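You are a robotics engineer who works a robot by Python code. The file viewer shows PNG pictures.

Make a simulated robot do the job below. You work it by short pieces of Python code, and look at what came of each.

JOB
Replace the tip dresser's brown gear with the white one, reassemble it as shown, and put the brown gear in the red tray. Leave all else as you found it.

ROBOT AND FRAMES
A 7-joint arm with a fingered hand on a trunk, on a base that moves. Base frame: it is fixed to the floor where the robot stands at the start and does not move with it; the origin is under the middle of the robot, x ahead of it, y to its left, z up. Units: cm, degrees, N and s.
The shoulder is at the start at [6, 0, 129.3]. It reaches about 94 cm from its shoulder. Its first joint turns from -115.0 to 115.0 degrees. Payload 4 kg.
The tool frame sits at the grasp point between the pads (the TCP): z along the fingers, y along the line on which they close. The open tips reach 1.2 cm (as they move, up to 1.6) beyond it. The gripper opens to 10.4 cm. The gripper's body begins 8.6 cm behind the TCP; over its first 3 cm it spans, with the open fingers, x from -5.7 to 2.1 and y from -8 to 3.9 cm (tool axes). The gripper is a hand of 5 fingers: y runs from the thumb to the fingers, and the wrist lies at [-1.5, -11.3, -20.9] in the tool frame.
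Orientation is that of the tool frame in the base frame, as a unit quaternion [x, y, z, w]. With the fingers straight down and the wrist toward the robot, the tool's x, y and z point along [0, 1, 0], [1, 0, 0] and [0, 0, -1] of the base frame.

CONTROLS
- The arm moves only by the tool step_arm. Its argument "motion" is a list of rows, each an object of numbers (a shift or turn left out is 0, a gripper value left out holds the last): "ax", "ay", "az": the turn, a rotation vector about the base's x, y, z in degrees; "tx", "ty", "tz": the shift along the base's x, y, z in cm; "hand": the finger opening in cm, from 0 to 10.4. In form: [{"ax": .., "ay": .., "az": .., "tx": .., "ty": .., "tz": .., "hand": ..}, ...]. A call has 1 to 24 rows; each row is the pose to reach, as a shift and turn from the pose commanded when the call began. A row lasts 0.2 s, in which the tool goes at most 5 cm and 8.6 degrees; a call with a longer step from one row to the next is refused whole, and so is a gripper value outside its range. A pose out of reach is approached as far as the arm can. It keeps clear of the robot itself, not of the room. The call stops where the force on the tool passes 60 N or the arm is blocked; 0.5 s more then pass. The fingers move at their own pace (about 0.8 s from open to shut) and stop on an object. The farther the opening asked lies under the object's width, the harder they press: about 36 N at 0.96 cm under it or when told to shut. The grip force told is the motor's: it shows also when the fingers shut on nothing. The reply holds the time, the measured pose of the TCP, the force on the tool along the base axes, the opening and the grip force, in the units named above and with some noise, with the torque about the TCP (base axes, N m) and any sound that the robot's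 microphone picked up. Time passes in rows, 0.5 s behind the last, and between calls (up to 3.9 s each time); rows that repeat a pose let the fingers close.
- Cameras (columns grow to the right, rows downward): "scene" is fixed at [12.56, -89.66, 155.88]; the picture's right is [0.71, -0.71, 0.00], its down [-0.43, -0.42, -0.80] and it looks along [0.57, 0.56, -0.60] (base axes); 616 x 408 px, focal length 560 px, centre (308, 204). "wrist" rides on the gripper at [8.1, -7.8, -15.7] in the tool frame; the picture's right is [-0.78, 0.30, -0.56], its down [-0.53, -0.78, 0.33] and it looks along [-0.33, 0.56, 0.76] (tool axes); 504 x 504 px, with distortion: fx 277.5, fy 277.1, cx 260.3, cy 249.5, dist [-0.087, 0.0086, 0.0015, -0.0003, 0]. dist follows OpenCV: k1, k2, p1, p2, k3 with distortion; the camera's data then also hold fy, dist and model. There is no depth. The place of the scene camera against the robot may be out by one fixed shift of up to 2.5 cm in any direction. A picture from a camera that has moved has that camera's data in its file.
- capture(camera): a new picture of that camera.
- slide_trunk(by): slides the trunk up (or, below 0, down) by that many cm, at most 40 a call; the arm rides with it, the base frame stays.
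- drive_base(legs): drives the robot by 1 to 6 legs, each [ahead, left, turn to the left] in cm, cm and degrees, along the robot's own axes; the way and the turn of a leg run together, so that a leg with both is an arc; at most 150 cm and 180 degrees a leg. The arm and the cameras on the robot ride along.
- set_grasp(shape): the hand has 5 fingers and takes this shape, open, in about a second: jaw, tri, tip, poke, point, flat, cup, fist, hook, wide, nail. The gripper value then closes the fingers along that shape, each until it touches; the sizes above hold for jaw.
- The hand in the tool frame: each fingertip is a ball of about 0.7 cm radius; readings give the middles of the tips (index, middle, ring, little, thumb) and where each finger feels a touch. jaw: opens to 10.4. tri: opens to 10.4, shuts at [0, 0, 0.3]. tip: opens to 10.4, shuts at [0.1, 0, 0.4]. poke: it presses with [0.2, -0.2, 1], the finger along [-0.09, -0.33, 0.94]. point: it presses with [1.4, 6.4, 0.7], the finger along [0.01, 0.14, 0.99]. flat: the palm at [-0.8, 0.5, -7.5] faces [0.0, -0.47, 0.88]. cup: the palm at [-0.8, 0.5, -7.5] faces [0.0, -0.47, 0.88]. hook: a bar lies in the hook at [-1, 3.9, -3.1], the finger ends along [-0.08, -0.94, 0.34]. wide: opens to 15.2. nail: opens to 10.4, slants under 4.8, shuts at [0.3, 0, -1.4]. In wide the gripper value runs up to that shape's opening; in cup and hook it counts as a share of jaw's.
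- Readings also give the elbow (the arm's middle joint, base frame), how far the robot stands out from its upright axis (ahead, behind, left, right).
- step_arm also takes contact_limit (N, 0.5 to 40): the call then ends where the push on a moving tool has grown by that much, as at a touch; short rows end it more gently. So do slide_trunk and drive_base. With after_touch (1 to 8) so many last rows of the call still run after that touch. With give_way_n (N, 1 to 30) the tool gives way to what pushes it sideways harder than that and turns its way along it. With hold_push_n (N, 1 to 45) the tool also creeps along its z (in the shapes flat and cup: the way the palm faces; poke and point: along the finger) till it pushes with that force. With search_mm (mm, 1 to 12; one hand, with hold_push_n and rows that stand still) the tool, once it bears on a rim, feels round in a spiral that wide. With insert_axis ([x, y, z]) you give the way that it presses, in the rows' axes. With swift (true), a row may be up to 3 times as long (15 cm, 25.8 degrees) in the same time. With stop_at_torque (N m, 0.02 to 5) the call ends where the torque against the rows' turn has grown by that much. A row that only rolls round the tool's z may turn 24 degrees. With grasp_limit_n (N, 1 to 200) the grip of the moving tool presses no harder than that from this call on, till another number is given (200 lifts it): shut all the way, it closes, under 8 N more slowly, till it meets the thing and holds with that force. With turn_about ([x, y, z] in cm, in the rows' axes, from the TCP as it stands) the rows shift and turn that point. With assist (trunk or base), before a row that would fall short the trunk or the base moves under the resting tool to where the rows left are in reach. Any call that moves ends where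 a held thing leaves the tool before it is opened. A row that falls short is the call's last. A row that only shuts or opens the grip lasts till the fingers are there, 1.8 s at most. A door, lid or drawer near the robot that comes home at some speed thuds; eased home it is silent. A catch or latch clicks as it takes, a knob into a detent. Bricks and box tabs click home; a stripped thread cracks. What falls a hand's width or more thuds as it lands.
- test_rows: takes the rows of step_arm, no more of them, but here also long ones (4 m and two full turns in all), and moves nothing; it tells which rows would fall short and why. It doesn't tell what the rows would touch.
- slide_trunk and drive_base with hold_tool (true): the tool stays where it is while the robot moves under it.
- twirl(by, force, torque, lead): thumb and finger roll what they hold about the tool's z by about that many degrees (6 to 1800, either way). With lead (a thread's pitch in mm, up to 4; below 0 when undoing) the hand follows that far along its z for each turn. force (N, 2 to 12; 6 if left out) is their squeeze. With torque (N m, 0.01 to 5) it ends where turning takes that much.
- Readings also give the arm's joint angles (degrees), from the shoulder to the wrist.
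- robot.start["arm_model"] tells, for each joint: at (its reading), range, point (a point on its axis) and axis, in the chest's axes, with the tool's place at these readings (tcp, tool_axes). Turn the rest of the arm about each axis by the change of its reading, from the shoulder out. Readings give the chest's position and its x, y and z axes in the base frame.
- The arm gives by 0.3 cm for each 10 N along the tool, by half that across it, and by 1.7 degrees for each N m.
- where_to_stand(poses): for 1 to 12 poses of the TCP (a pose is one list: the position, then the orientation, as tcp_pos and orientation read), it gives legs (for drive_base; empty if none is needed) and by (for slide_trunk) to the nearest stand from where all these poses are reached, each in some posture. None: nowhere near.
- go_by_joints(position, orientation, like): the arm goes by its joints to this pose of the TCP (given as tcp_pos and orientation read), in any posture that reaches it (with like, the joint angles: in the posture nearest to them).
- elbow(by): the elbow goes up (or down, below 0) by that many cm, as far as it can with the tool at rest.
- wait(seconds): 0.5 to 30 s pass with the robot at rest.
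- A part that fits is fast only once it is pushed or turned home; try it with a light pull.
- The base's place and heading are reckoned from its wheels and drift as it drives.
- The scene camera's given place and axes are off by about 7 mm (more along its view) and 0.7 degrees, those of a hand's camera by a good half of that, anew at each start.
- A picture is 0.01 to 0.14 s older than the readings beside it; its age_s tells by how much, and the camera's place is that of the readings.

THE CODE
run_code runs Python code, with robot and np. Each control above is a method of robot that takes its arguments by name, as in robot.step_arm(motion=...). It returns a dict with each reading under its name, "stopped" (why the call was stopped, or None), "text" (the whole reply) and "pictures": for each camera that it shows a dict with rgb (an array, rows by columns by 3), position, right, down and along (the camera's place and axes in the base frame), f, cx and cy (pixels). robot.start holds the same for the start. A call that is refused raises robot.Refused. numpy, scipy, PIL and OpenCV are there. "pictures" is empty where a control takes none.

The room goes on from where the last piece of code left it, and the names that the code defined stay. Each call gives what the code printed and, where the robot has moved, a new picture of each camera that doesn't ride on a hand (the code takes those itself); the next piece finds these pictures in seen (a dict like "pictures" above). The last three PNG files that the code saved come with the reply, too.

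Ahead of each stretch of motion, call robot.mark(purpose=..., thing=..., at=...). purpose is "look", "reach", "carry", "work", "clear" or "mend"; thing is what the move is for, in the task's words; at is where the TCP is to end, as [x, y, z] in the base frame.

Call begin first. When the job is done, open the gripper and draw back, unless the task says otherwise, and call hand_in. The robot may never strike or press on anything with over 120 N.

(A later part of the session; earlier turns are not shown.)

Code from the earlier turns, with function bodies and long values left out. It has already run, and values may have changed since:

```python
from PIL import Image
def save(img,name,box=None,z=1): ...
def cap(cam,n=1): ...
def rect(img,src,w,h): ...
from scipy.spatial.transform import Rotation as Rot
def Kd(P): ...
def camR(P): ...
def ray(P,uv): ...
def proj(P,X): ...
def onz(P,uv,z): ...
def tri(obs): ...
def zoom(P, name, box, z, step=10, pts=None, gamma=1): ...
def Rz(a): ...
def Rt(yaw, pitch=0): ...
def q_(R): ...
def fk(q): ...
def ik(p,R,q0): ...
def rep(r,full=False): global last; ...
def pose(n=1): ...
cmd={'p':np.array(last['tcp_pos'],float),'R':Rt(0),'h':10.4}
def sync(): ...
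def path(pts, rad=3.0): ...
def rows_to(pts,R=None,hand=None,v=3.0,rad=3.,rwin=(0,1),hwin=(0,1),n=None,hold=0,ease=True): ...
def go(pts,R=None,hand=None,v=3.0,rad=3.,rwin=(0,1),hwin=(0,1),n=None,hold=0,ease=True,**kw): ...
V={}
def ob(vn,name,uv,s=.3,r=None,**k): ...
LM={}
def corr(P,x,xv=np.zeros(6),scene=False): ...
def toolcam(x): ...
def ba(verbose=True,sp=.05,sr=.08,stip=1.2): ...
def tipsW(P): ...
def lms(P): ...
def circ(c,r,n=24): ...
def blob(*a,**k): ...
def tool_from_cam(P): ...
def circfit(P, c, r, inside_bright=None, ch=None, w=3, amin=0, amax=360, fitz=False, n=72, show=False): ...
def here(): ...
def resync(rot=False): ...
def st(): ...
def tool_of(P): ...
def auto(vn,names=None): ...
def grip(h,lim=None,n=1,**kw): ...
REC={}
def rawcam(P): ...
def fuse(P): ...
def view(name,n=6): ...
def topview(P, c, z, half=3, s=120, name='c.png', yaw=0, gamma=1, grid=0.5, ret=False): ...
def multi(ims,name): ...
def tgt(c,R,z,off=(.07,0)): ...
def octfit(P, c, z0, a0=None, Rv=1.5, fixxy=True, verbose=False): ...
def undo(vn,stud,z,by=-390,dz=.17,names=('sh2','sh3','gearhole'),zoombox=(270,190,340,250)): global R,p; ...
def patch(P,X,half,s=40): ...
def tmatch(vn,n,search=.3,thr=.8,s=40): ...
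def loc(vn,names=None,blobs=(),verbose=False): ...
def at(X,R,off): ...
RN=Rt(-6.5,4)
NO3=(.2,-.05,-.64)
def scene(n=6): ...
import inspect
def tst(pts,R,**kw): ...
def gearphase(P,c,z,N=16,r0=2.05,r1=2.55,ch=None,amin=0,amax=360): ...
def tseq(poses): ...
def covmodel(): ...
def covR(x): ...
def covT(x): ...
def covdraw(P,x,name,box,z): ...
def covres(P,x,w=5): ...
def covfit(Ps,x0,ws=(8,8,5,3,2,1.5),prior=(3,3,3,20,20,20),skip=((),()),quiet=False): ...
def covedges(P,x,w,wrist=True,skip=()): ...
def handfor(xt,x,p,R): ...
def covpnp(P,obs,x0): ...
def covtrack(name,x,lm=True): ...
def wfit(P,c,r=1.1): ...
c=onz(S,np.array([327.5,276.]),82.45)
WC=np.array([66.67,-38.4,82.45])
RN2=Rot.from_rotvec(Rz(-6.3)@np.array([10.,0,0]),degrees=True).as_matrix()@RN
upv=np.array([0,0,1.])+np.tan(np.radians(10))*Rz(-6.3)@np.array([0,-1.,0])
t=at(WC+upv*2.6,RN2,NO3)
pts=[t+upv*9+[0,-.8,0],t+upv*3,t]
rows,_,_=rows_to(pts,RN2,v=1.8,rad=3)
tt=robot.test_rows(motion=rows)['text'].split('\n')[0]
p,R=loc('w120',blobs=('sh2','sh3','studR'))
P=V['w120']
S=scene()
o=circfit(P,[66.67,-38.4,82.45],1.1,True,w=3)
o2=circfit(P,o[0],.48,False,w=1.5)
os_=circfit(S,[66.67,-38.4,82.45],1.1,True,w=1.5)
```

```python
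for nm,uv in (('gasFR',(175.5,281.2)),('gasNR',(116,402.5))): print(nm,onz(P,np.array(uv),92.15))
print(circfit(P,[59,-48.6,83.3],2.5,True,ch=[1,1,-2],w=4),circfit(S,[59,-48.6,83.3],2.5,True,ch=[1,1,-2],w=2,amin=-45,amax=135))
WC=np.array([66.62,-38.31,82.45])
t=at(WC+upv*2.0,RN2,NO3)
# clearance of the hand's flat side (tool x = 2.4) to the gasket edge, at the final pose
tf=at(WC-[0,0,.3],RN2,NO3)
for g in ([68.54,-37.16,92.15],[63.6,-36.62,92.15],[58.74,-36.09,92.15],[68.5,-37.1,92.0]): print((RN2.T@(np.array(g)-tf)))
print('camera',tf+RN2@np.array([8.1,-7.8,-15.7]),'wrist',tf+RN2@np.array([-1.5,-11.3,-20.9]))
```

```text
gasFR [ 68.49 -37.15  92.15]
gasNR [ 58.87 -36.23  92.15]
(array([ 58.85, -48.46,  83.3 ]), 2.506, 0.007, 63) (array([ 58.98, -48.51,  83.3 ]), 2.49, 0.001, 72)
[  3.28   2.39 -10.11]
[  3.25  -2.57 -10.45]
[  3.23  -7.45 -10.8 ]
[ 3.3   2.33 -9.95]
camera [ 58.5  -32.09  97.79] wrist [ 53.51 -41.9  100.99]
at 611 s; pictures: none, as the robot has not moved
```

```python
t=at(WC+upv*.9,RN2,NO3)
r=go([t+upv*9+[0,-.8,0],t+upv*3.5],RN2,v=2.0,rad=3,hand=2.5,hwin=(0,1))
r=go(t,v=.8,ease=False,contact_limit=3); print(r['fingertips'][0],r['fingertips'][4])
P=view('w121'); p,R=loc('w121',blobs=('sh2','sh3','studR'))
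print('nail mid',p+R@np.array(NO3),'aim',WC+upv*.9)
S=scene(); zoom(S,'b.png',(280,215,370,305),11,pts=proj(S,p+R@np.array(NO3)))
Image.fromarray(P['rgb']).resize((1008,1008),Image.BICUBIC).save('a.png')
```

```text
t 613.8 pos [66.53, -39.4, 86.19] rot [ 9.83 -4.47 -6.9 ] F [-1.1, 0.5, -0.5] T [0.0, -0.03, -0.03] op 2.63 gf 0.1 stop None ["joints allow a turn about the tool's z of: [240.0, -300.0]"]
   err [-0.09 -0.22  0.  ] [ 0.07  0.05 -0.07] q [54.2, 71.1, -0.4, 95.4, -74.5, -37.0, 34.9]
t 615.7 pos [66.72, -38.61, 82.78] rot [ 9.83 -4.47 -6.74] F [0.1, -0.2, -0.3] T [0.03, -0.03, -0.02] op 2.53 gf 0.1 stop None ["joints allow a turn about the tool's z of: [230.0, -300.0]"]
   err [ 0.03 -0.05  0.09] [0.07 0.04 0.09] q [53.9, 76.5, -0.1, 92.3, -71.1, -37.4, 31.1]
[0.29, 1.98, -1.46] [0.24, -1.96, -1.52]
   loc w121 [ 66.68 -38.74  82.75] ['sh3', 'studR'] dx [ 0.   -0.04 -0.03  0.12 -0.02 -0.07] res 1.7
nail mid [ 66.59 -38.64  83.41] aim [ 66.6  -38.47  83.35]
at 616 s; pictures: scene, b.png, a.png
```

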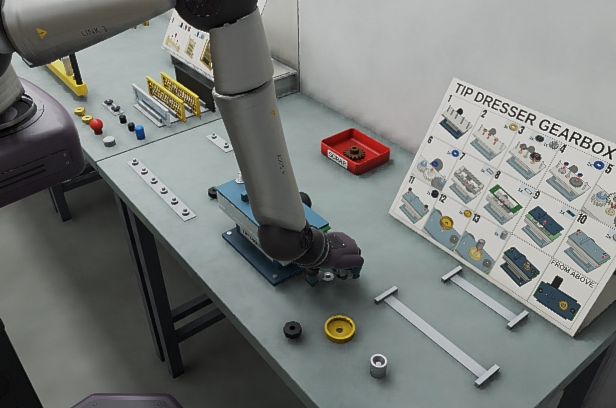

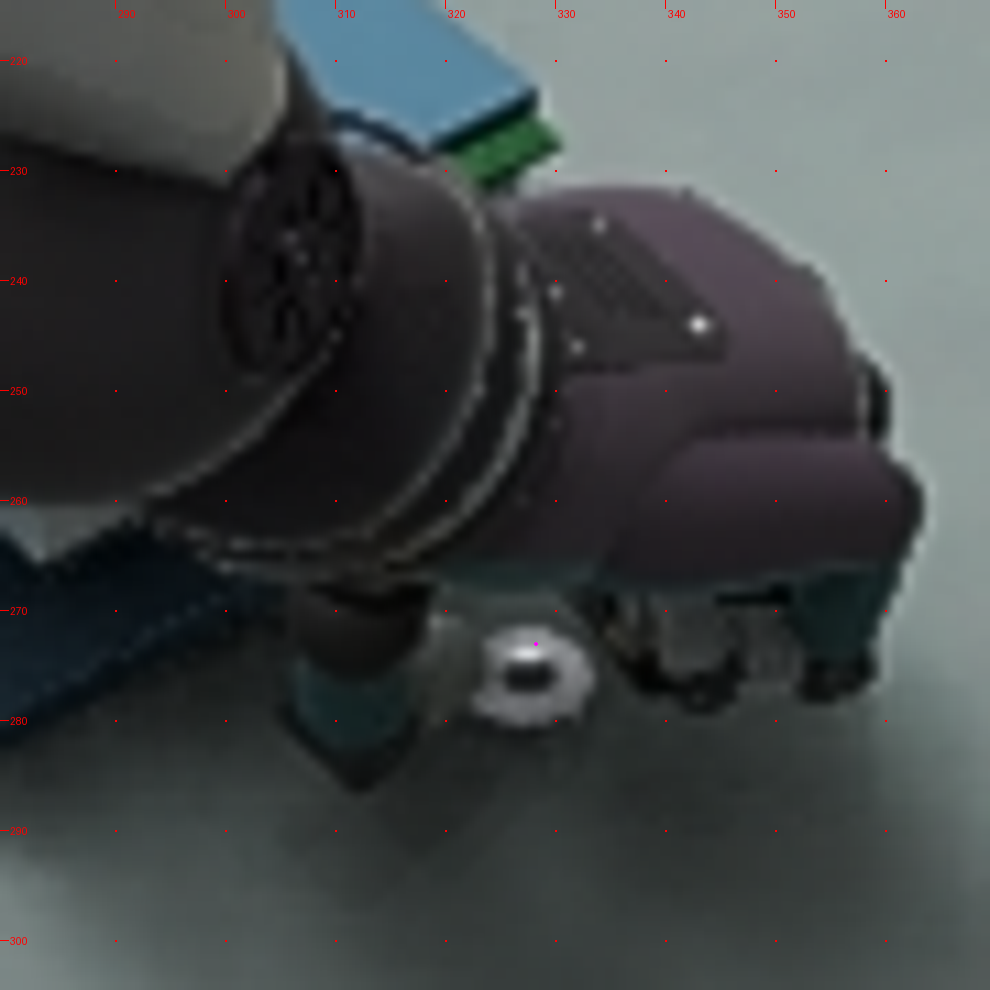

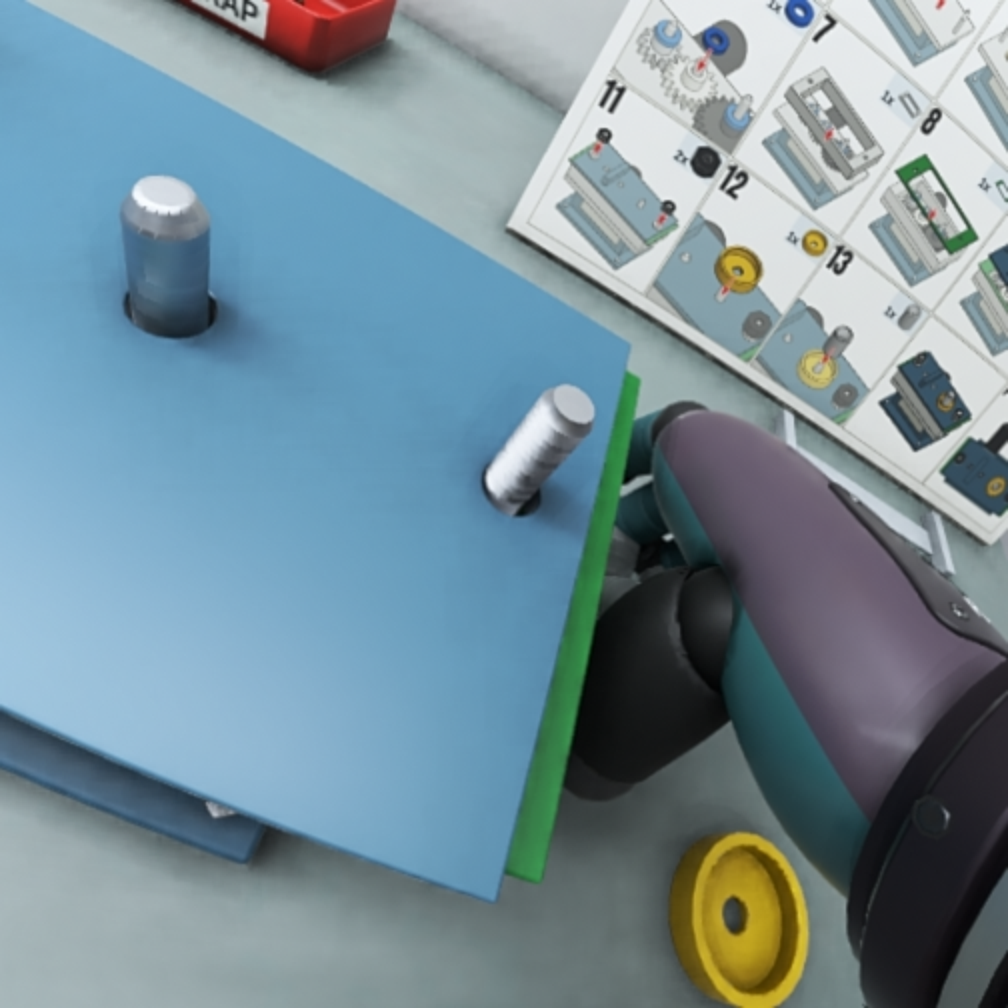

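```python
cmd['p']=np.array([66.70,-38.66,82.77])
t=at([66.60,-38.37,82.55],RN2,NO3)
r=go(t,v=.4,ease=False,contact_limit=3)
r=rep(robot.step_arm(motion=[{}]*5,hold_push_n=4)); print(r['fingertips'][0],r['fingertips'][4])
P=view('w122'); p,R=tool_of(P); print('nail mid',p+R@np.array(NO3))
S=scene(); zoom(S,'b.png',(300,250,360,300),16,pts=proj(S,p+R@np.array(NO3))); print(circfit(S,[66.63,-38.38,82.45],1.1,True,w=1.5))
```

```text
t 616.7 pos [66.59, -38.4, 81.87] rot [ 9.83 -4.47 -6.74] F [0.0, 0.6, -0.4] T [-0.01, 0.01, 0.0] op 2.53 gf 0.2 stop None ["joints allow a turn about the tool's z of: [230.0, -290.0]"]
   err [-0.09  0.07 -0.02] [0.07 0.04 0.09] q [53.8, 77.9, -0.1, 91.6, -70.1, -37.6, 29.9]
t 618.0 pos [66.57, -38.38, 81.39] rot [ 9.91 -4.55 -6.9 ] F [-2.1, 0.4, 4.5] T [0.0, 0.11, 0.03] op 2.55 gf 0.1 stop None ['mean force: [-0.41, -0.33, 1.43]', 'touch: [-, -, -, -, [-0.22, -2.2, -0.85]]', "joints allow a turn about the tool's z of: [230.0, -290.0]"]
[0.29, 1.98, -1.46] [0.24, -1.96, -1.52]
nail mid [ 66.52 -38.29  82.08]
(array([ 66.49, -38.53,  82.45]), 0.923, 0.074, 68)
at 618 s; pictures: scene, b.png
```

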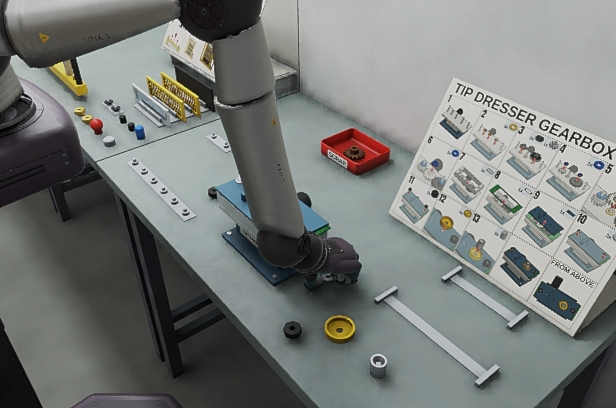

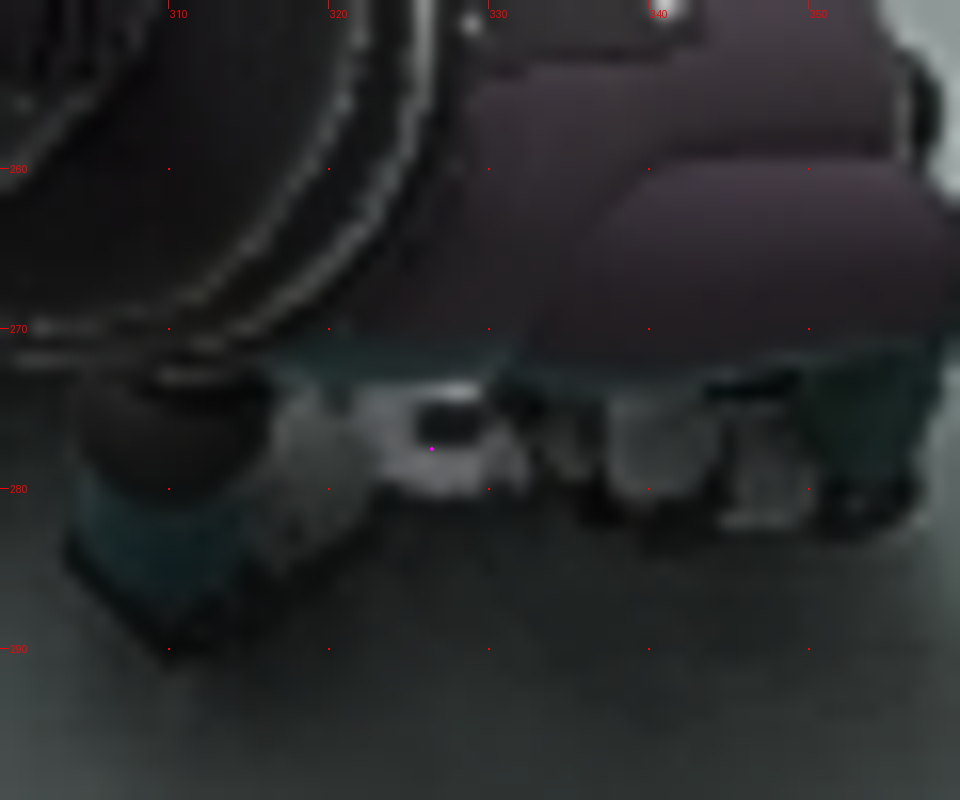

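```python
r=rep(robot.step_arm(motion=[{'hand':0}],grasp_limit_n=5,hold_push_n=4)); print(r['fingertips'][0],r['fingertips'][4])
S=scene(); zoom(S,'b.png',(300,250,360,300),16)
```

```text
t 619.6 pos [66.66, -38.37, 81.37] rot [ 9.91 -4.55 -6.9 ] F [-0.9, -0.2, 3.5] T [0.03, 0.05, -0.02] op 1.63 gf 5.3 stop None ['touch: [[0.46, 1.06, -0.66], -, -, -, [-0.01, -1.27, -0.78]]', "joints allow a turn about the tool's z of: [230.0, -290.0]"]
[0.35, 1.44, -1.47] [0.31, -1.58, -1.65]
at 620 s; pictures: scene, b.png
```

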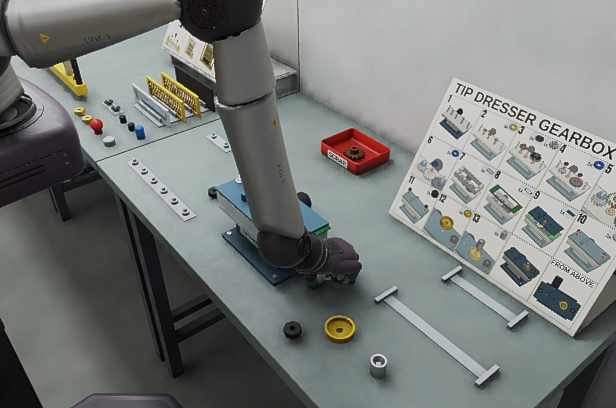

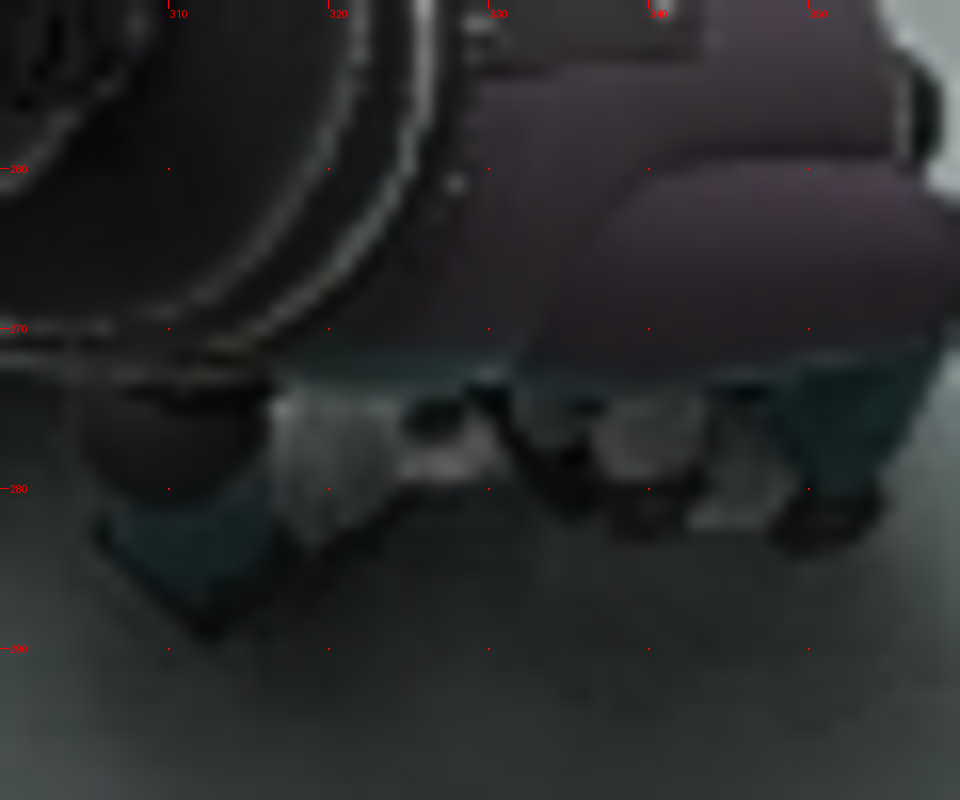

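```python
rows=[dict(tz=z,ty=y,tx=.11*y) for z,y in ((.3,-.05),(.7,-.2),(1.2,-.7),(1.8,-1.5),(2.5,-2.4),(3.2,-3.0),(3.6,-3.2))]
r=rep(robot.step_arm(motion=rows)); print(r['fingertips'][0],r['fingertips'][4])
P=view('w123'); p,R=loc('w123',blobs=('sh3','studR'))
zoom(P,'a.png',(200,240,320,360),8,gamma=.7)
S=scene(); zoom(S,'b.png',(300,240,380,310),12)
```

```text
t 621.4 pos [66.19, -41.67, 84.79] rot [ 9.91 -4.55 -6.9 ] F [-0.4, 0.3, -0.6] T [0.01, 0.0, -0.01] op 1.6 gf 5.0 stop None ['touch: [[0.33, 1.15, -0.67], -, -, -, [0.11, -1.04, -0.88]]', "joints allow a turn about the tool's z of: [230.0, -300.0]"]
[0.35, 1.44, -1.47] [0.3, -1.61, -1.51]
   loc w123 [ 66.28 -41.51  84.78] ['studR'] dx [ 0.    0.09  0.01 -0.01  0.   -0.01] res 0.1
at 621 s; pictures: scene, a.png, b.png
```

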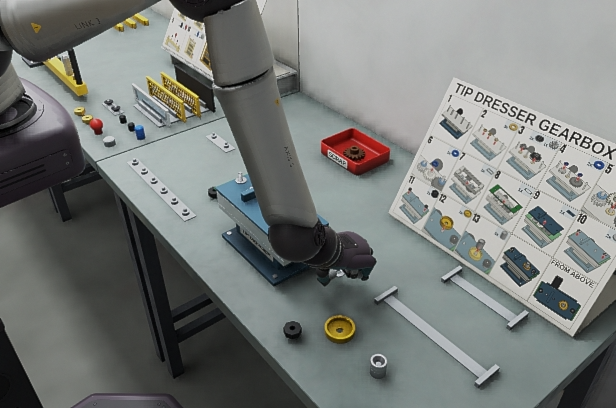

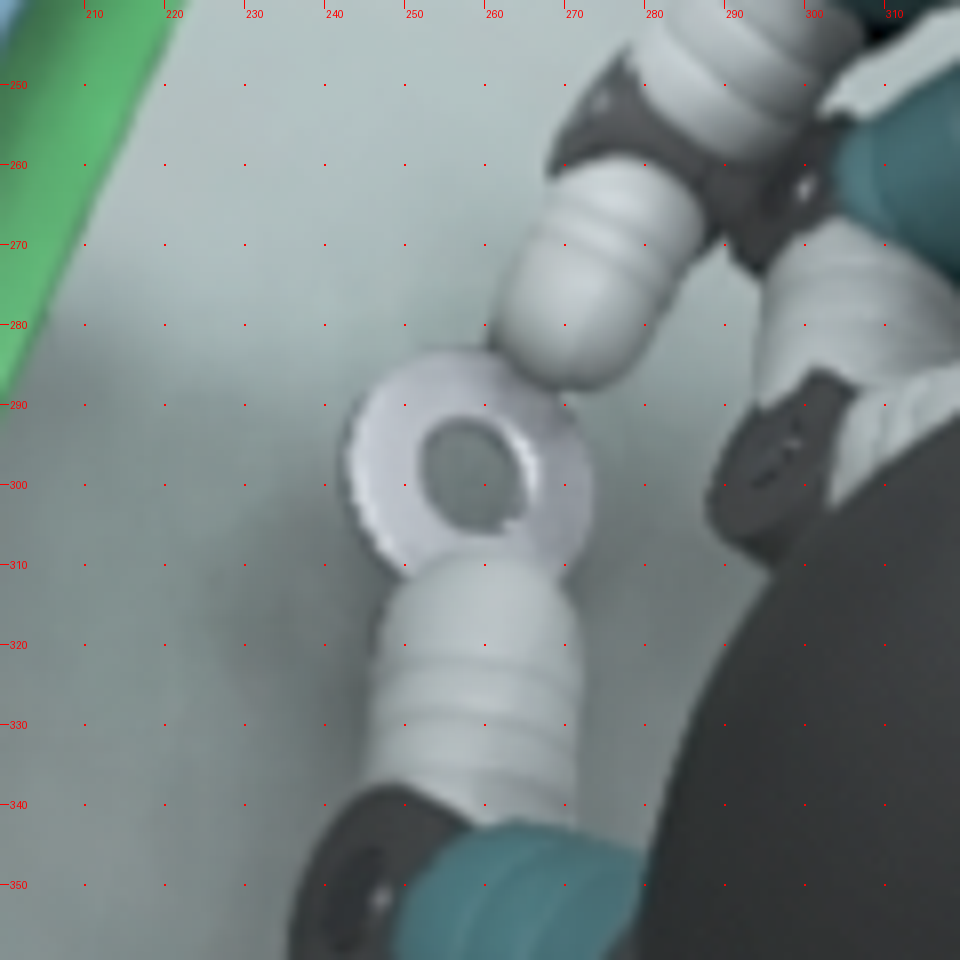

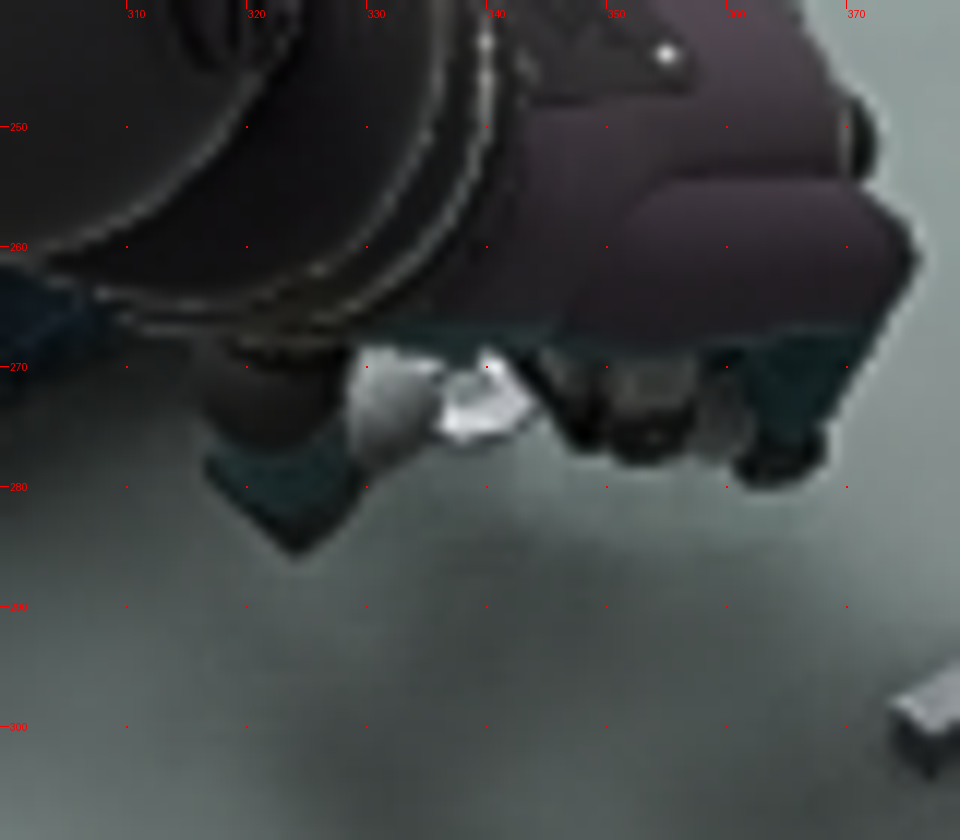

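```python
c0=p+R@np.array([.3,0,-1.0]); c0[2]=p[2]+1.05
o=circfit(P,c0,1.1,True,w=4,amin=-60,amax=150); o2=circfit(P,o[0],.47,False,w=1.5); print(o,o2); WO=R.T@(o[0]-p); print(WO)
cmd['p']=p.copy()
t=at([63.88,-34.44,95.5],RN2,WO); print(t)
robot.mark(purpose='carry',thing='second steel washer',at=[float(t[0]),float(t[1]),92.15])
pts=[[66.0,-41.8,95.8],[t[0],t[1],96.2],t]
r=go(pts,RN2,v=2.0,rad=2.5); print(r['fingertips'][0],r['fingertips'][4])
P=view('w124'); p,R=loc('w124',blobs=('sh1','sh2','sh3')); c0=p+R@WO
o=circfit(P,c0,1.1,None,w=2,amin=-60,amax=150); o2=circfit(P,o[0],.47,None,w=1.5); print(c0,o,o2)
zoom(P,'a.png',(220,265,290,335),14,pts=np.r_[proj(P,circ(c0,1.1,16)),proj(P,circ(LM['studR'],.3,10)),proj(P,circ(LM['studR']-[0,0,2],.4,10))])
```

```text
(array([ 66.2 , -41.21,  85.83]), 1.089, 0.009, 68) (array([ 66.23, -41.18,  85.83]), 0.494, 0.007, 72)
[ 0.48 -0.05 -0.99]
[ 63.96 -34.75  94.45]
t 624.5 pos [64.08, -34.7, 94.61] rot [ 9.91 -4.55 -6.9 ] F [-0.9, 1.4, 0.7] T [0.01, 0.0, 0.0] op 1.6 gf 5.2 stop None ['touch: [[0.35, 1.08, -0.78], -, -, -, [0.11, -0.95, -0.78]]', "joints allow a turn about the tool's z of: [250.0, -300.0]"]
   err [0.12 0.05 0.16] [ 0.15 -0.03 -0.07] q [52.3, 55.5, -1.6, 112.6, -71.5, -38.1, 32.9]
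[0.35, 1.44, -1.47] [0.3, -1.61, -1.51]
   loc w124 [ 64.02 -34.73  94.55] ['sh3', 'sh1', 'sh2'] dx [-0.02 -0.05 -0.04  0.04 -0.02  0.01] res 0.3
[ 63.94 -34.42  95.6 ] (array([ 63.96, -34.43,  95.6 ]), 1.117, 0.008, 67) (array([ 63.95, -34.39,  95.6 ]), 0.488, 0.008, 72)
at 624 s; pictures: scene, a.png
```

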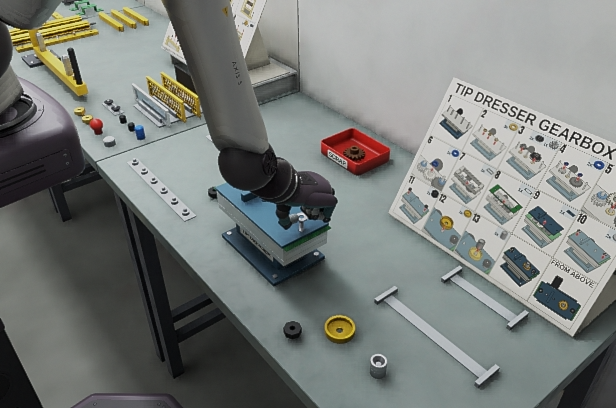

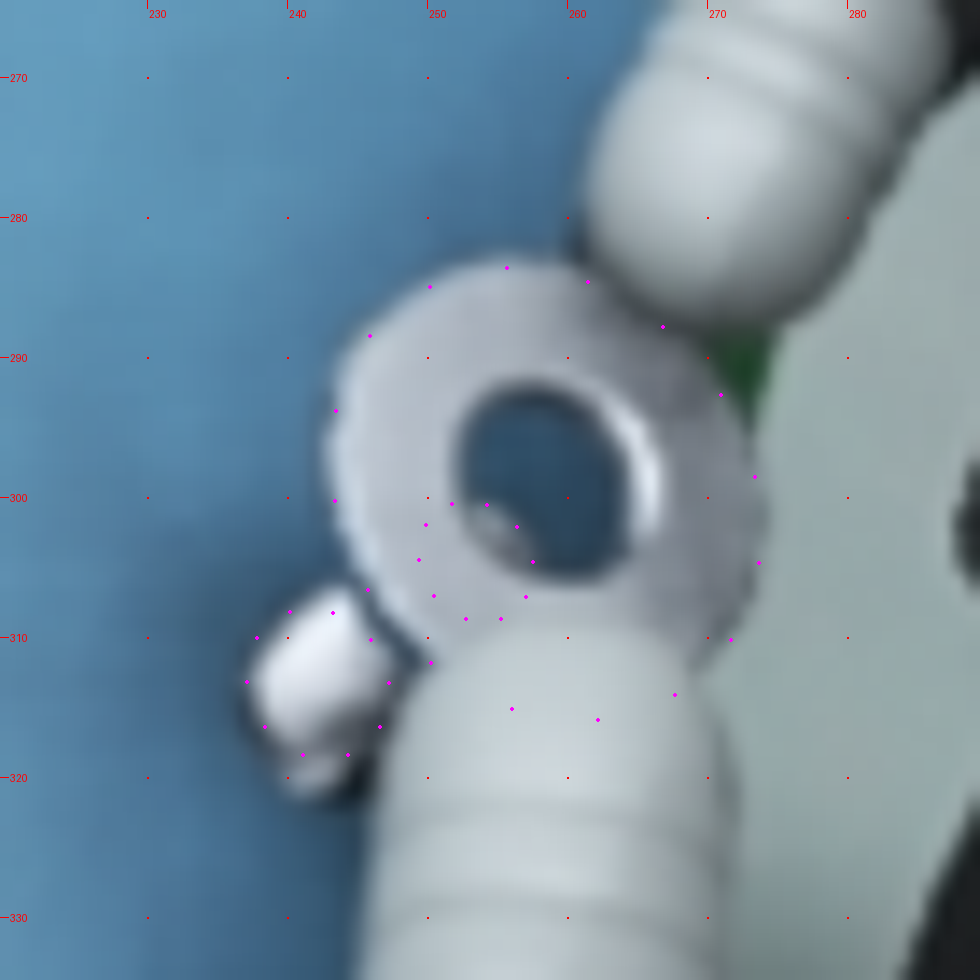

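```python
cmd['p']=p.copy()
r=go(p+[-.06,-.02,-.52],n=3,ease=False,contact_limit=2.5)
P=view('w125'); p,R=loc('w125',blobs=('sh1','sh2','sh3')); c0=p+R@WO
o=circfit(P,c0,1.1,None,w=2,amin=-60,amax=150); print(c0,o)
zoom(P,'a.png',(235,275,285,325),20,pts=np.r_[proj(P,circ(c0-[0,0,.3],.5,16)),proj(P,circ(LM['studR'],.3,10))])
```

```text
t 625.8 pos [64.0, -34.81, 94.04] rot [ 9.91 -4.55 -6.9 ] F [0.8, -0.2, 0.3] T [0.01, 0.0, -0.01] op 1.6 gf 5.0 stop None ['touch: [[0.31, 1.16, -0.89], -, -, -, [0.15, -0.97, -0.8]]', "joints allow a turn about the tool's z of: [250.0, -300.0]"]
   err [ 0.04 -0.06  0.01] [ 0.15 -0.03 -0.07] q [52.3, 56.5, -1.6, 112.2, -70.7, -38.3, 31.9]
   loc w125 [ 63.95 -34.74  93.96] ['sh3', 'sh1', 'sh2'] dx [-0.05  0.02 -0.07  0.02 -0.05 -0.03] res 0.6
[ 63.87 -34.43  95.01] (array([ 63.89, -34.45,  95.01]), 1.117, 0.007, 68)
at 626 s; pictures: scene, a.png
```

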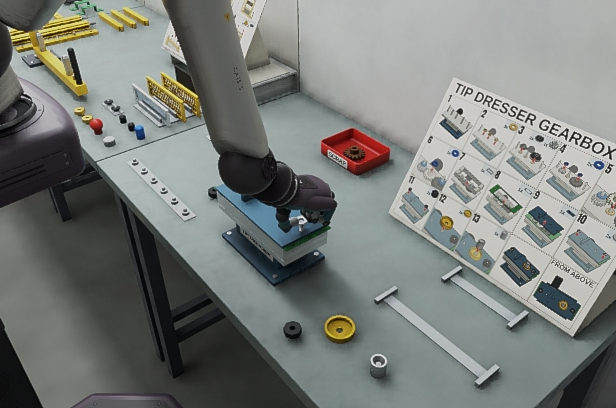

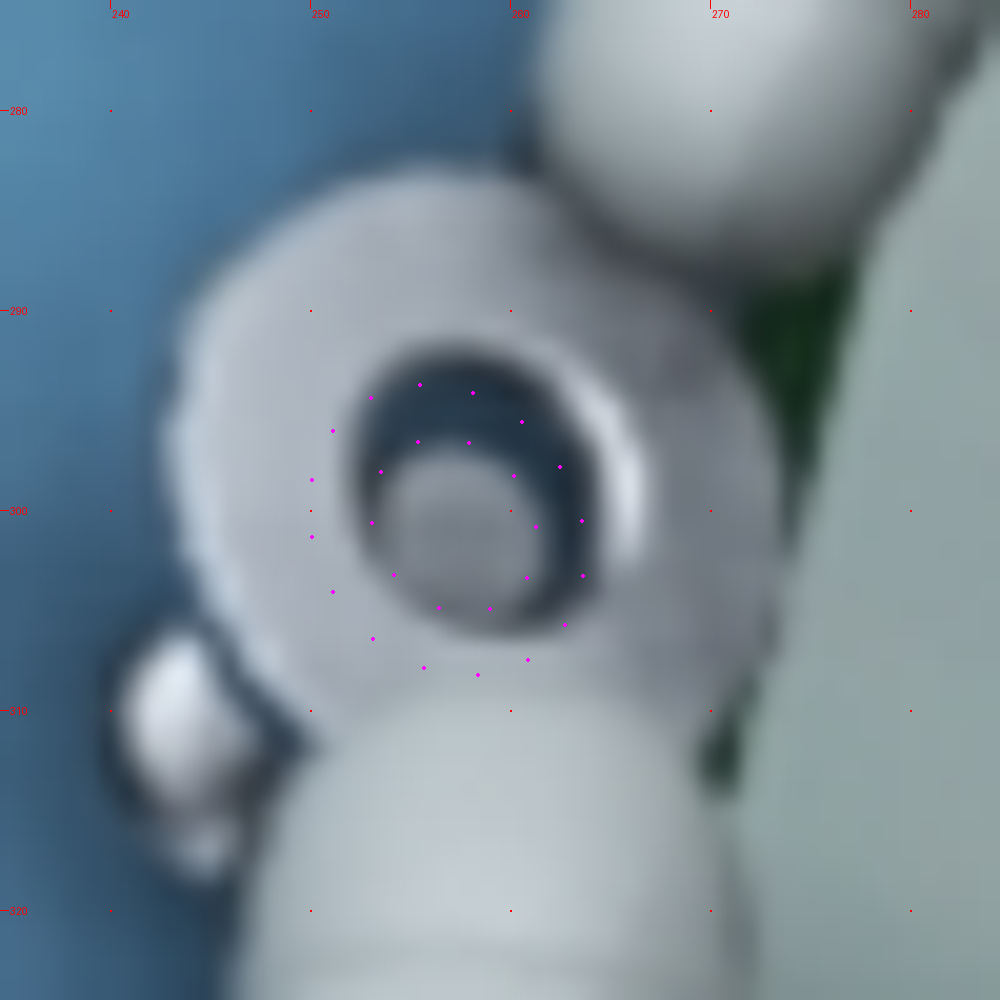

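```python
for d in (.12,.2,.28): print(d,onz(P,np.array([257.4,301.3]),94.73)-onz(P,np.array([258.2,299.1]),94.73+d))
dd=onz(P,np.array([257.4,301.3]),94.73)-onz(P,np.array([258.2,299.1]),94.73+.19)
cmd['p']=p.copy()
t=p+[dd[0],dd[1],-.45]
r=go([[t[0],t[1],p[2]],t],v=.1,rad=.02,ease=False,contact_limit=2.2); print(r['fingertips'][0],r['fingertips'][4])
P=view('w126'); p,R=loc('w126',blobs=('sh1','sh2','sh3'))
zoom(P,'a.png',(235,275,285,325),20,pts=np.r_[proj(P,circ(LM['studR'],.3,10))])
```

```text
0.12 [-0.11 -0.02 -0.12]
0.2 [-0.07 -0.05 -0.2 ]
0.28 [-0.03 -0.08 -0.28]
t 627.5 pos [63.82, -34.79, 93.55] rot [ 9.91 -4.55 -6.9 ] F [-0.7, 0.6, 0.7] T [-0.01, 0.02, -0.01] op 1.59 gf 5.2 stop None ['touch: [[0.19, 0.98, -0.82], -, -, -, [0.12, -0.98, -0.8]]', "joints allow a turn about the tool's z of: [250.0, -300.0]"]
   err [-0.05 -0.    0.04] [ 0.15 -0.03 -0.07] q [52.4, 57.1, -1.7, 111.9, -70.5, -38.6, 31.4]
[0.35, 1.44, -1.47] [0.28, -1.57, -1.61]
   loc w126 [ 63.88 -34.81  93.5 ] ['boltNR', 'sh3', 'sh1', 'sh2'] dx [ 0.04  0.    0.02 -0.01  0.06 -0.02] res 2.1
at 628 s; pictures: scene, a.png
```

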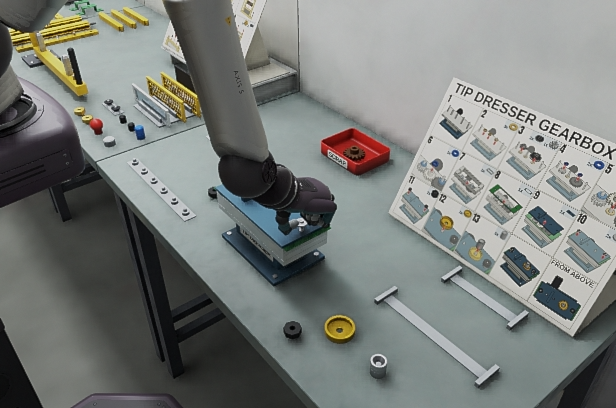

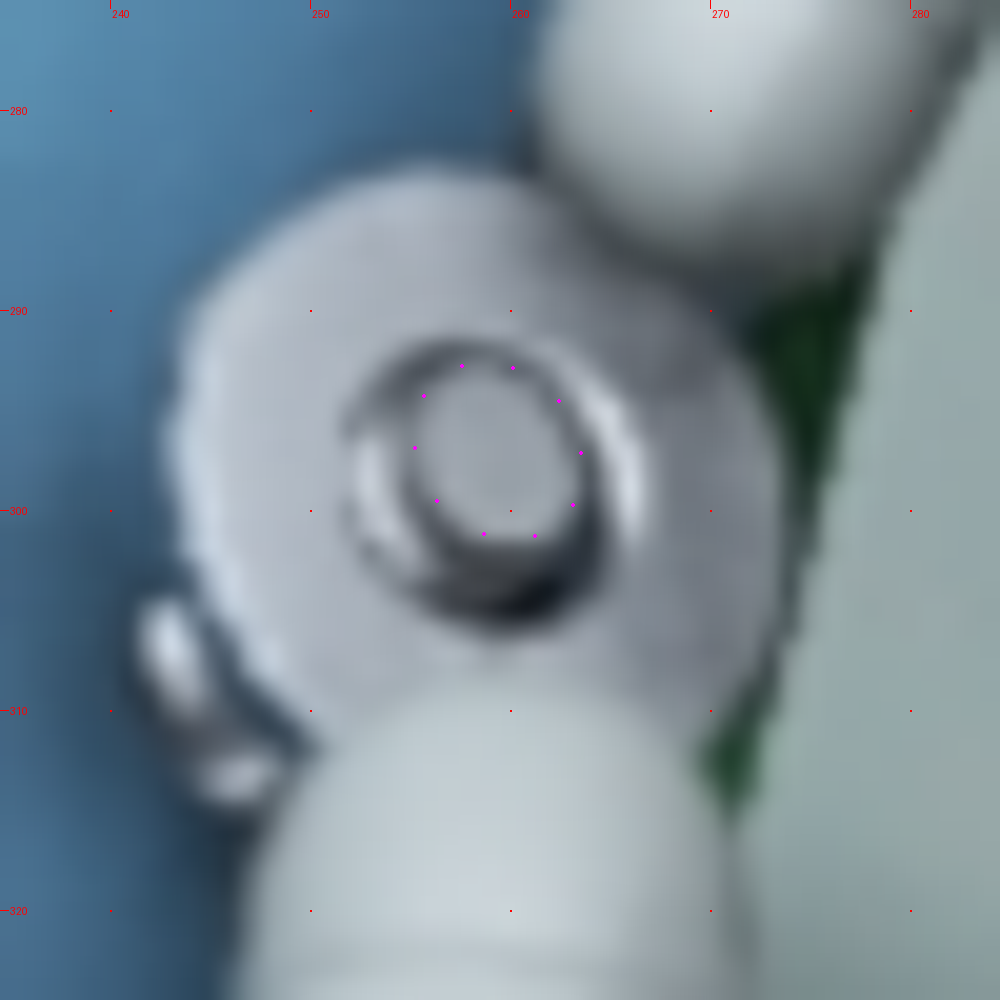

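```python
cmd['p']=p.copy()
t=p+[.03,.02,0]; t[2]=92.15
r=go(t,v=.25,ease=False,contact_limit=3); print(r['fingertips'][0],r['fingertips'][4])
if r['tcp_pos'][2]<92.5:
    robot.mark(purpose='clear',thing='second steel washer',at=[float(v) for v in r['tcp_pos']])
    r=grip(2.8)
P=view('w127'); p,R=loc('w127',blobs=('sh1','sh2','sh3'))
zoom(P,'a.png',(200,240,320,360),8,pts=np.r_[proj(P,circ([63.88,-34.44,93.02],1.1,20))])
```

```text
t 629.2 pos [63.92, -34.76, 92.25] rot [ 9.91 -4.55 -6.9 ] F [0.4, 0.9, 0.0] T [0.0, 0.02, 0.02] op 1.51 gf 4.6 stop None ['touch: [[0.12, 1.12, -0.74], -, -, -, [0.05, -1.0, -0.83]]', "joints allow a turn about the tool's z of: [250.0, -300.0]"]
   err [0.01 0.03 0.1 ] [ 0.15 -0.03 -0.07] q [52.4, 59.4, -1.8, 110.9, -69.1, -39.1, 29.6]
[0.34, 1.49, -1.32] [0.26, -1.51, -1.6]
t 630.7 pos [63.9, -34.81, 92.23] rot [ 9.91 -4.55 -6.9 ] F [1.3, -0.5, -0.1] T [-0.02, -0.01, 0.02] op 2.8 gf 0.1 stop None ['mean force: [0.27, 0.09, 0.01]', "joints allow a turn about the tool's z of: [250.0, -300.0]"]
   tips [[0.25, 2.1, -1.36], [0.21, -2.04, -1.53]]
   loc w127 [ 63.84 -34.84  92.16] ['boltNR', 'sh3', 'sh1', 'sh2'] dx [-0.04  0.02 -0.01 -0.02  0.01 -0.04] res 1.6
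at 631 s; pictures: scene, a.png
```

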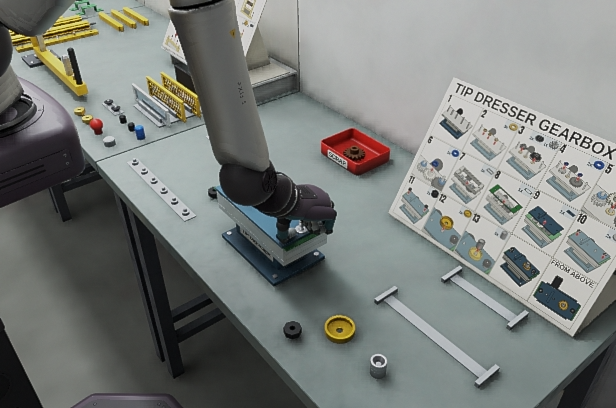

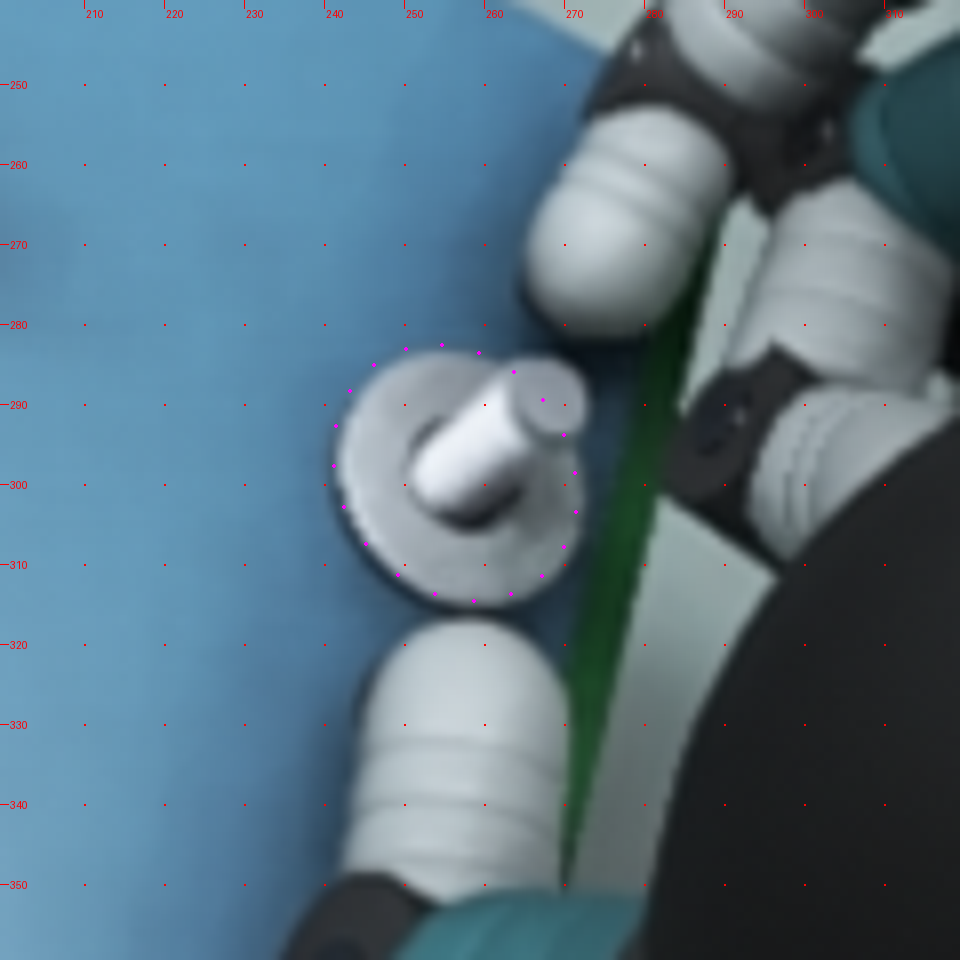

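```python
print(REC if len(str(REC))<3000 else REC.keys())
S=scene()
ims=[topview(Q,[53,-43.5],83.72,half=3,s=80,ret=True,gamma=.5) for Q in (V['w118'],V['w119'],V['w124'],S)]
W=Image.new('RGB',(960,960))
for i,im in enumerate(ims): W.paste(im,((i%2)*480,(i//2)*480))
W.save('a.png')
```

```text
{'sleeve_pick': (array([ 64.39, -28.97,  95.31]), array([[ 0.71,  0.71,  0.  ],
       [ 0.71, -0.71,  0.  ],
       [ 0.  ,  0.  , -1.  ]])), 'sleeve_park': (array([ 57. , -58. ,  83.8]), array([[ 0.71,  0.71,  0.  ],
       [ 0.71, -0.71,  0.  ],
       [ 0.  ,  0.  , -1.  ]])), 'cup_pick': (array([ 64.45, -29.13,  93.87]), array([[ 0.11,  0.99,  0.  ],
       [ 0.99, -0.11,  0.  ],
       [ 0.  ,  0.  , -1.  ]])), 'cup_park': (array([ 59.  , -48.5 ,  83.35]), array([[ 0.11,  0.99,  0.  ],
       [ 0.99, -0.11,  0.  ],
       [ 0.  ,  0.  , -1.  ]])), 'nutR_start': (array([ 63.93, -34.55,  94.32]), array([[ 0.48,  0.87,  0.  ],
       [ 0.87, -0.48,  0.  ],
       [ 0.  ,  0.  , -1.  ]])), 'nutR_off': (array([ 63.84, -34.52,  94.95]), array([[ 0.28,  0.96,  0.  ],
       [ 0.96, -0.28,  0.  ],
       [ 0.  ,  0.  , -1.  ]])), 'nutR_park': (array([ 53.  , -43.5 ,  83.38]), array([[ 0.5 ,  0.87,  0.  ],
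       [ 0.87, -0.5 ,  0.  ],
       [ 0.  ,  0.  , -1.  ]])), 'nutL_start': (array([ 66.  , -15.48,  94.34]), array([[-0.29,  0.96,  0.  ],
       [ 0.96,  0.29,  0.  ],
       [ 0.  ,  0.  , -1.  ]])), 'nutL_off': (array([ 66.01, -15.43,  94.92]), array([[-0.42,  0.91,  0.  ],
       [ 0.91,  0.42,  0.  ],
       [ 0.  ,  0.  , -1.  ]])), 'nutL_park': (array([67.5 , -3.3 , 83.39]), array([[ 0.09,  1.  ,  0.  ],
       [ 1.  , -0.09,  0.  ],
       [ 0.  ,  0.  , -1.  ]])), 'washL_pick': (array([ 66.03, -15.65,  92.03]), array([[ 0.11,  0.99,  0.07],
       [ 0.99, -0.11, -0.01],
       [ 0.  ,  0.07, -1.  ]])), 'washL_park': (array([76.5 , -4.  , 81.44]), array([[ 0.11,  0.99,  0.07],
       [ 0.99, -0.11, -0.01],
       [ 0.  ,  0.07, -1.  ]])), 'washR_pick': (array([ 63.98, -34.62,  92.  ]), array([[ 0.11,  0.99,  0.07],
       [ 0.99, -0.11, -0.01],
       [ 0.  ,  0.07, -1.  ]])), 'washR_park': (array([59.88,  0.55, 82.28]), array([[ 0.11,  0.99,  0.07],
       [ 0.99, -0.11, -0.01],
       [ 0.  ,  0.07, -1.  ]])), 'cover_pick': (array([ 65.33, -21.19,  94.07]), array([[-0.99,  0.11,  0.  ],
       [ 0.11,  0.99,  0.  ],
       [ 0.  ,  0.  , -1.  ]])), 'cover_park': (array([72.85, 15.15, 84.05]), array([[-0.99,  0.1 ,  0.  ],
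       [ 0.1 ,  0.99,  0.  ],
       [ 0.  ,  0.  , -1.  ]])), 'spacer_pick': (array([ 65.19, -23.44,  92.04]), array([[ 0.11,  0.99,  0.  ],
       [ 0.99, -0.11,  0.  ],
       [ 0.  ,  0.  , -1.  ]]))}
at 631 s; pictures: a.png
```

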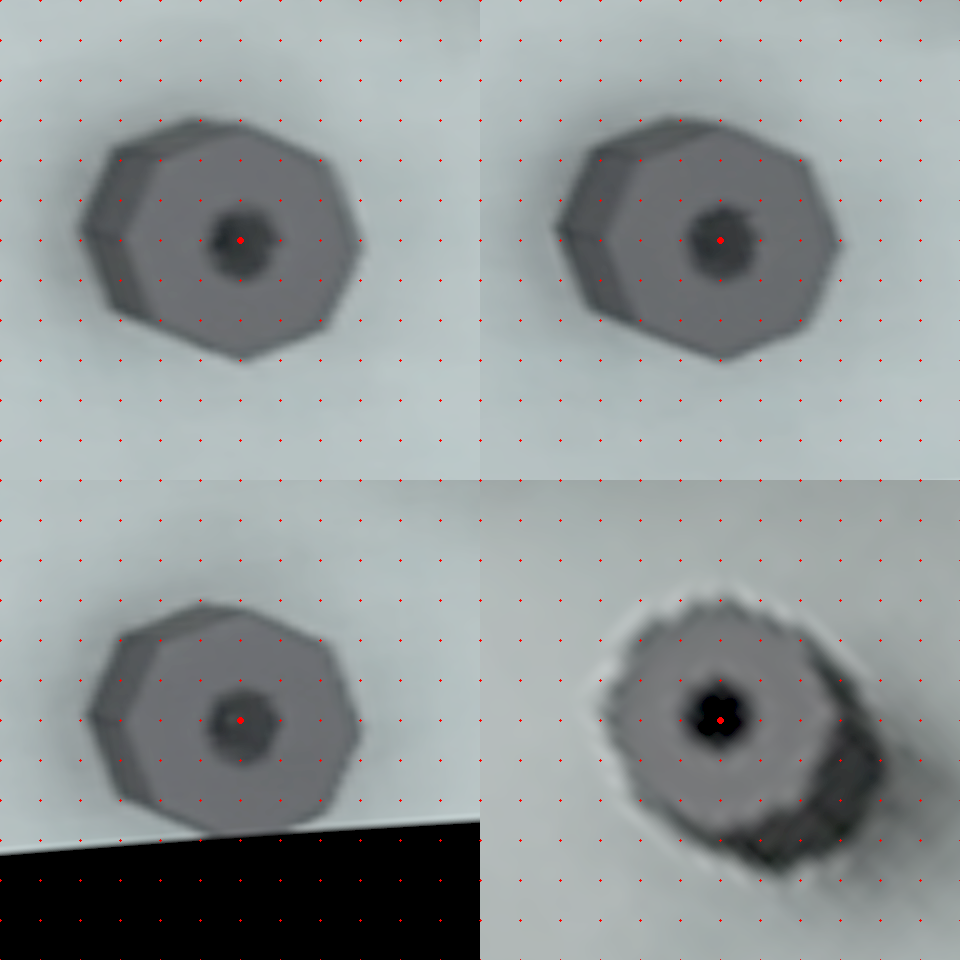

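```python
cmd['p']=p.copy(); Rn=Rt(-22.5)
robot.mark(purpose='clear',thing='second steel washer',at=[59,-39.5,97.5])
r=go([[p[0],p[1]-.1,96],[59,-39.5,97.5]],Rt(-14),v=2.3,rad=2,rwin=(.35,1))
t=tgt([52.97,-43.53],Rn,85.6,(.04,0))
robot.mark(purpose='reach',thing='right black nut',at=[float(t[0]),float(t[1]),83.4])
rep(robot.set_grasp(shape='tip'))
pts=[[t[0],t[1],92],t]
rows,_,_=rows_to(pts,Rn,v=2.5,rad=4,rwin=(0,.6)); tt=robot.test_rows(motion=rows)['text'].split('\n')[0]; print(len(rows),tt)
r=go(pts,Rn,v=2.5,rad=4,rwin=(0,.6),hand=3.8,hwin=(0,1)); print(r['fingertips'][0],r['fingertips'][4])
P=view('w128'); p,R=loc('w128',blobs=('studR',))
o=circfit(P,[52.97,-43.53,83.72],.47,False,w=3); print(o,R.T@(o[0]-p))
topview(P,o[0],83.72,half=3,s=120,name='a.png',gamma=.5)
```

```text
t 632.5 pos [59.1, -39.49, 97.55] rot [ -0.08  -0.08 -13.81] F [-0.1, 0.3, 0.1] T [0.01, -0.02, -0.01] op 2.8 gf 0.0 stop None ["joints allow a turn about the tool's z of: [250.0, -310.0]"]
   err [0.1  0.01 0.05] [-0.09 -0.07  0.19] q [51.0, 47.2, -7.5, 118.6, -63.0, -32.6, 26.0]
t 633.4 pos [59.1, -39.51, 97.53] rot [  0.     0.   -13.81] F [0.9, 0.2, 0.1] T [0.0, 0.0, -0.01] op 9.25 gf 0.0 stop None []
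9 every row is in reach
t 635.8 pos [52.79, -43.57, 85.63] rot [ -0.08  -0.08 -22.33] F [0.6, -0.3, 0.0] T [0.01, -0.03, -0.02] op 3.84 gf 0.0 stop None ["joints allow a turn about the tool's z of: [80.0, -300.0]"]
   err [-0.16 -0.    0.03] [-0.1  -0.06  0.17] q [57.0, 69.1, -11.7, 109.6, -49.4, -43.6, 13.9]
[-0.01, 2.58, 0.43] [0.04, -2.7, 0.28]
   loc w128 [ 52.9  -43.59  85.69] ['boltNR'] dx [ 0.03 -0.    0.01  0.    0.02  0.  ] res 0.2
(array([ 52.93, -43.43,  83.72]), 0.455, 0.02, 72) [ 0.16 -0.03  1.97]
at 636 s; pictures: scene, a.png
```

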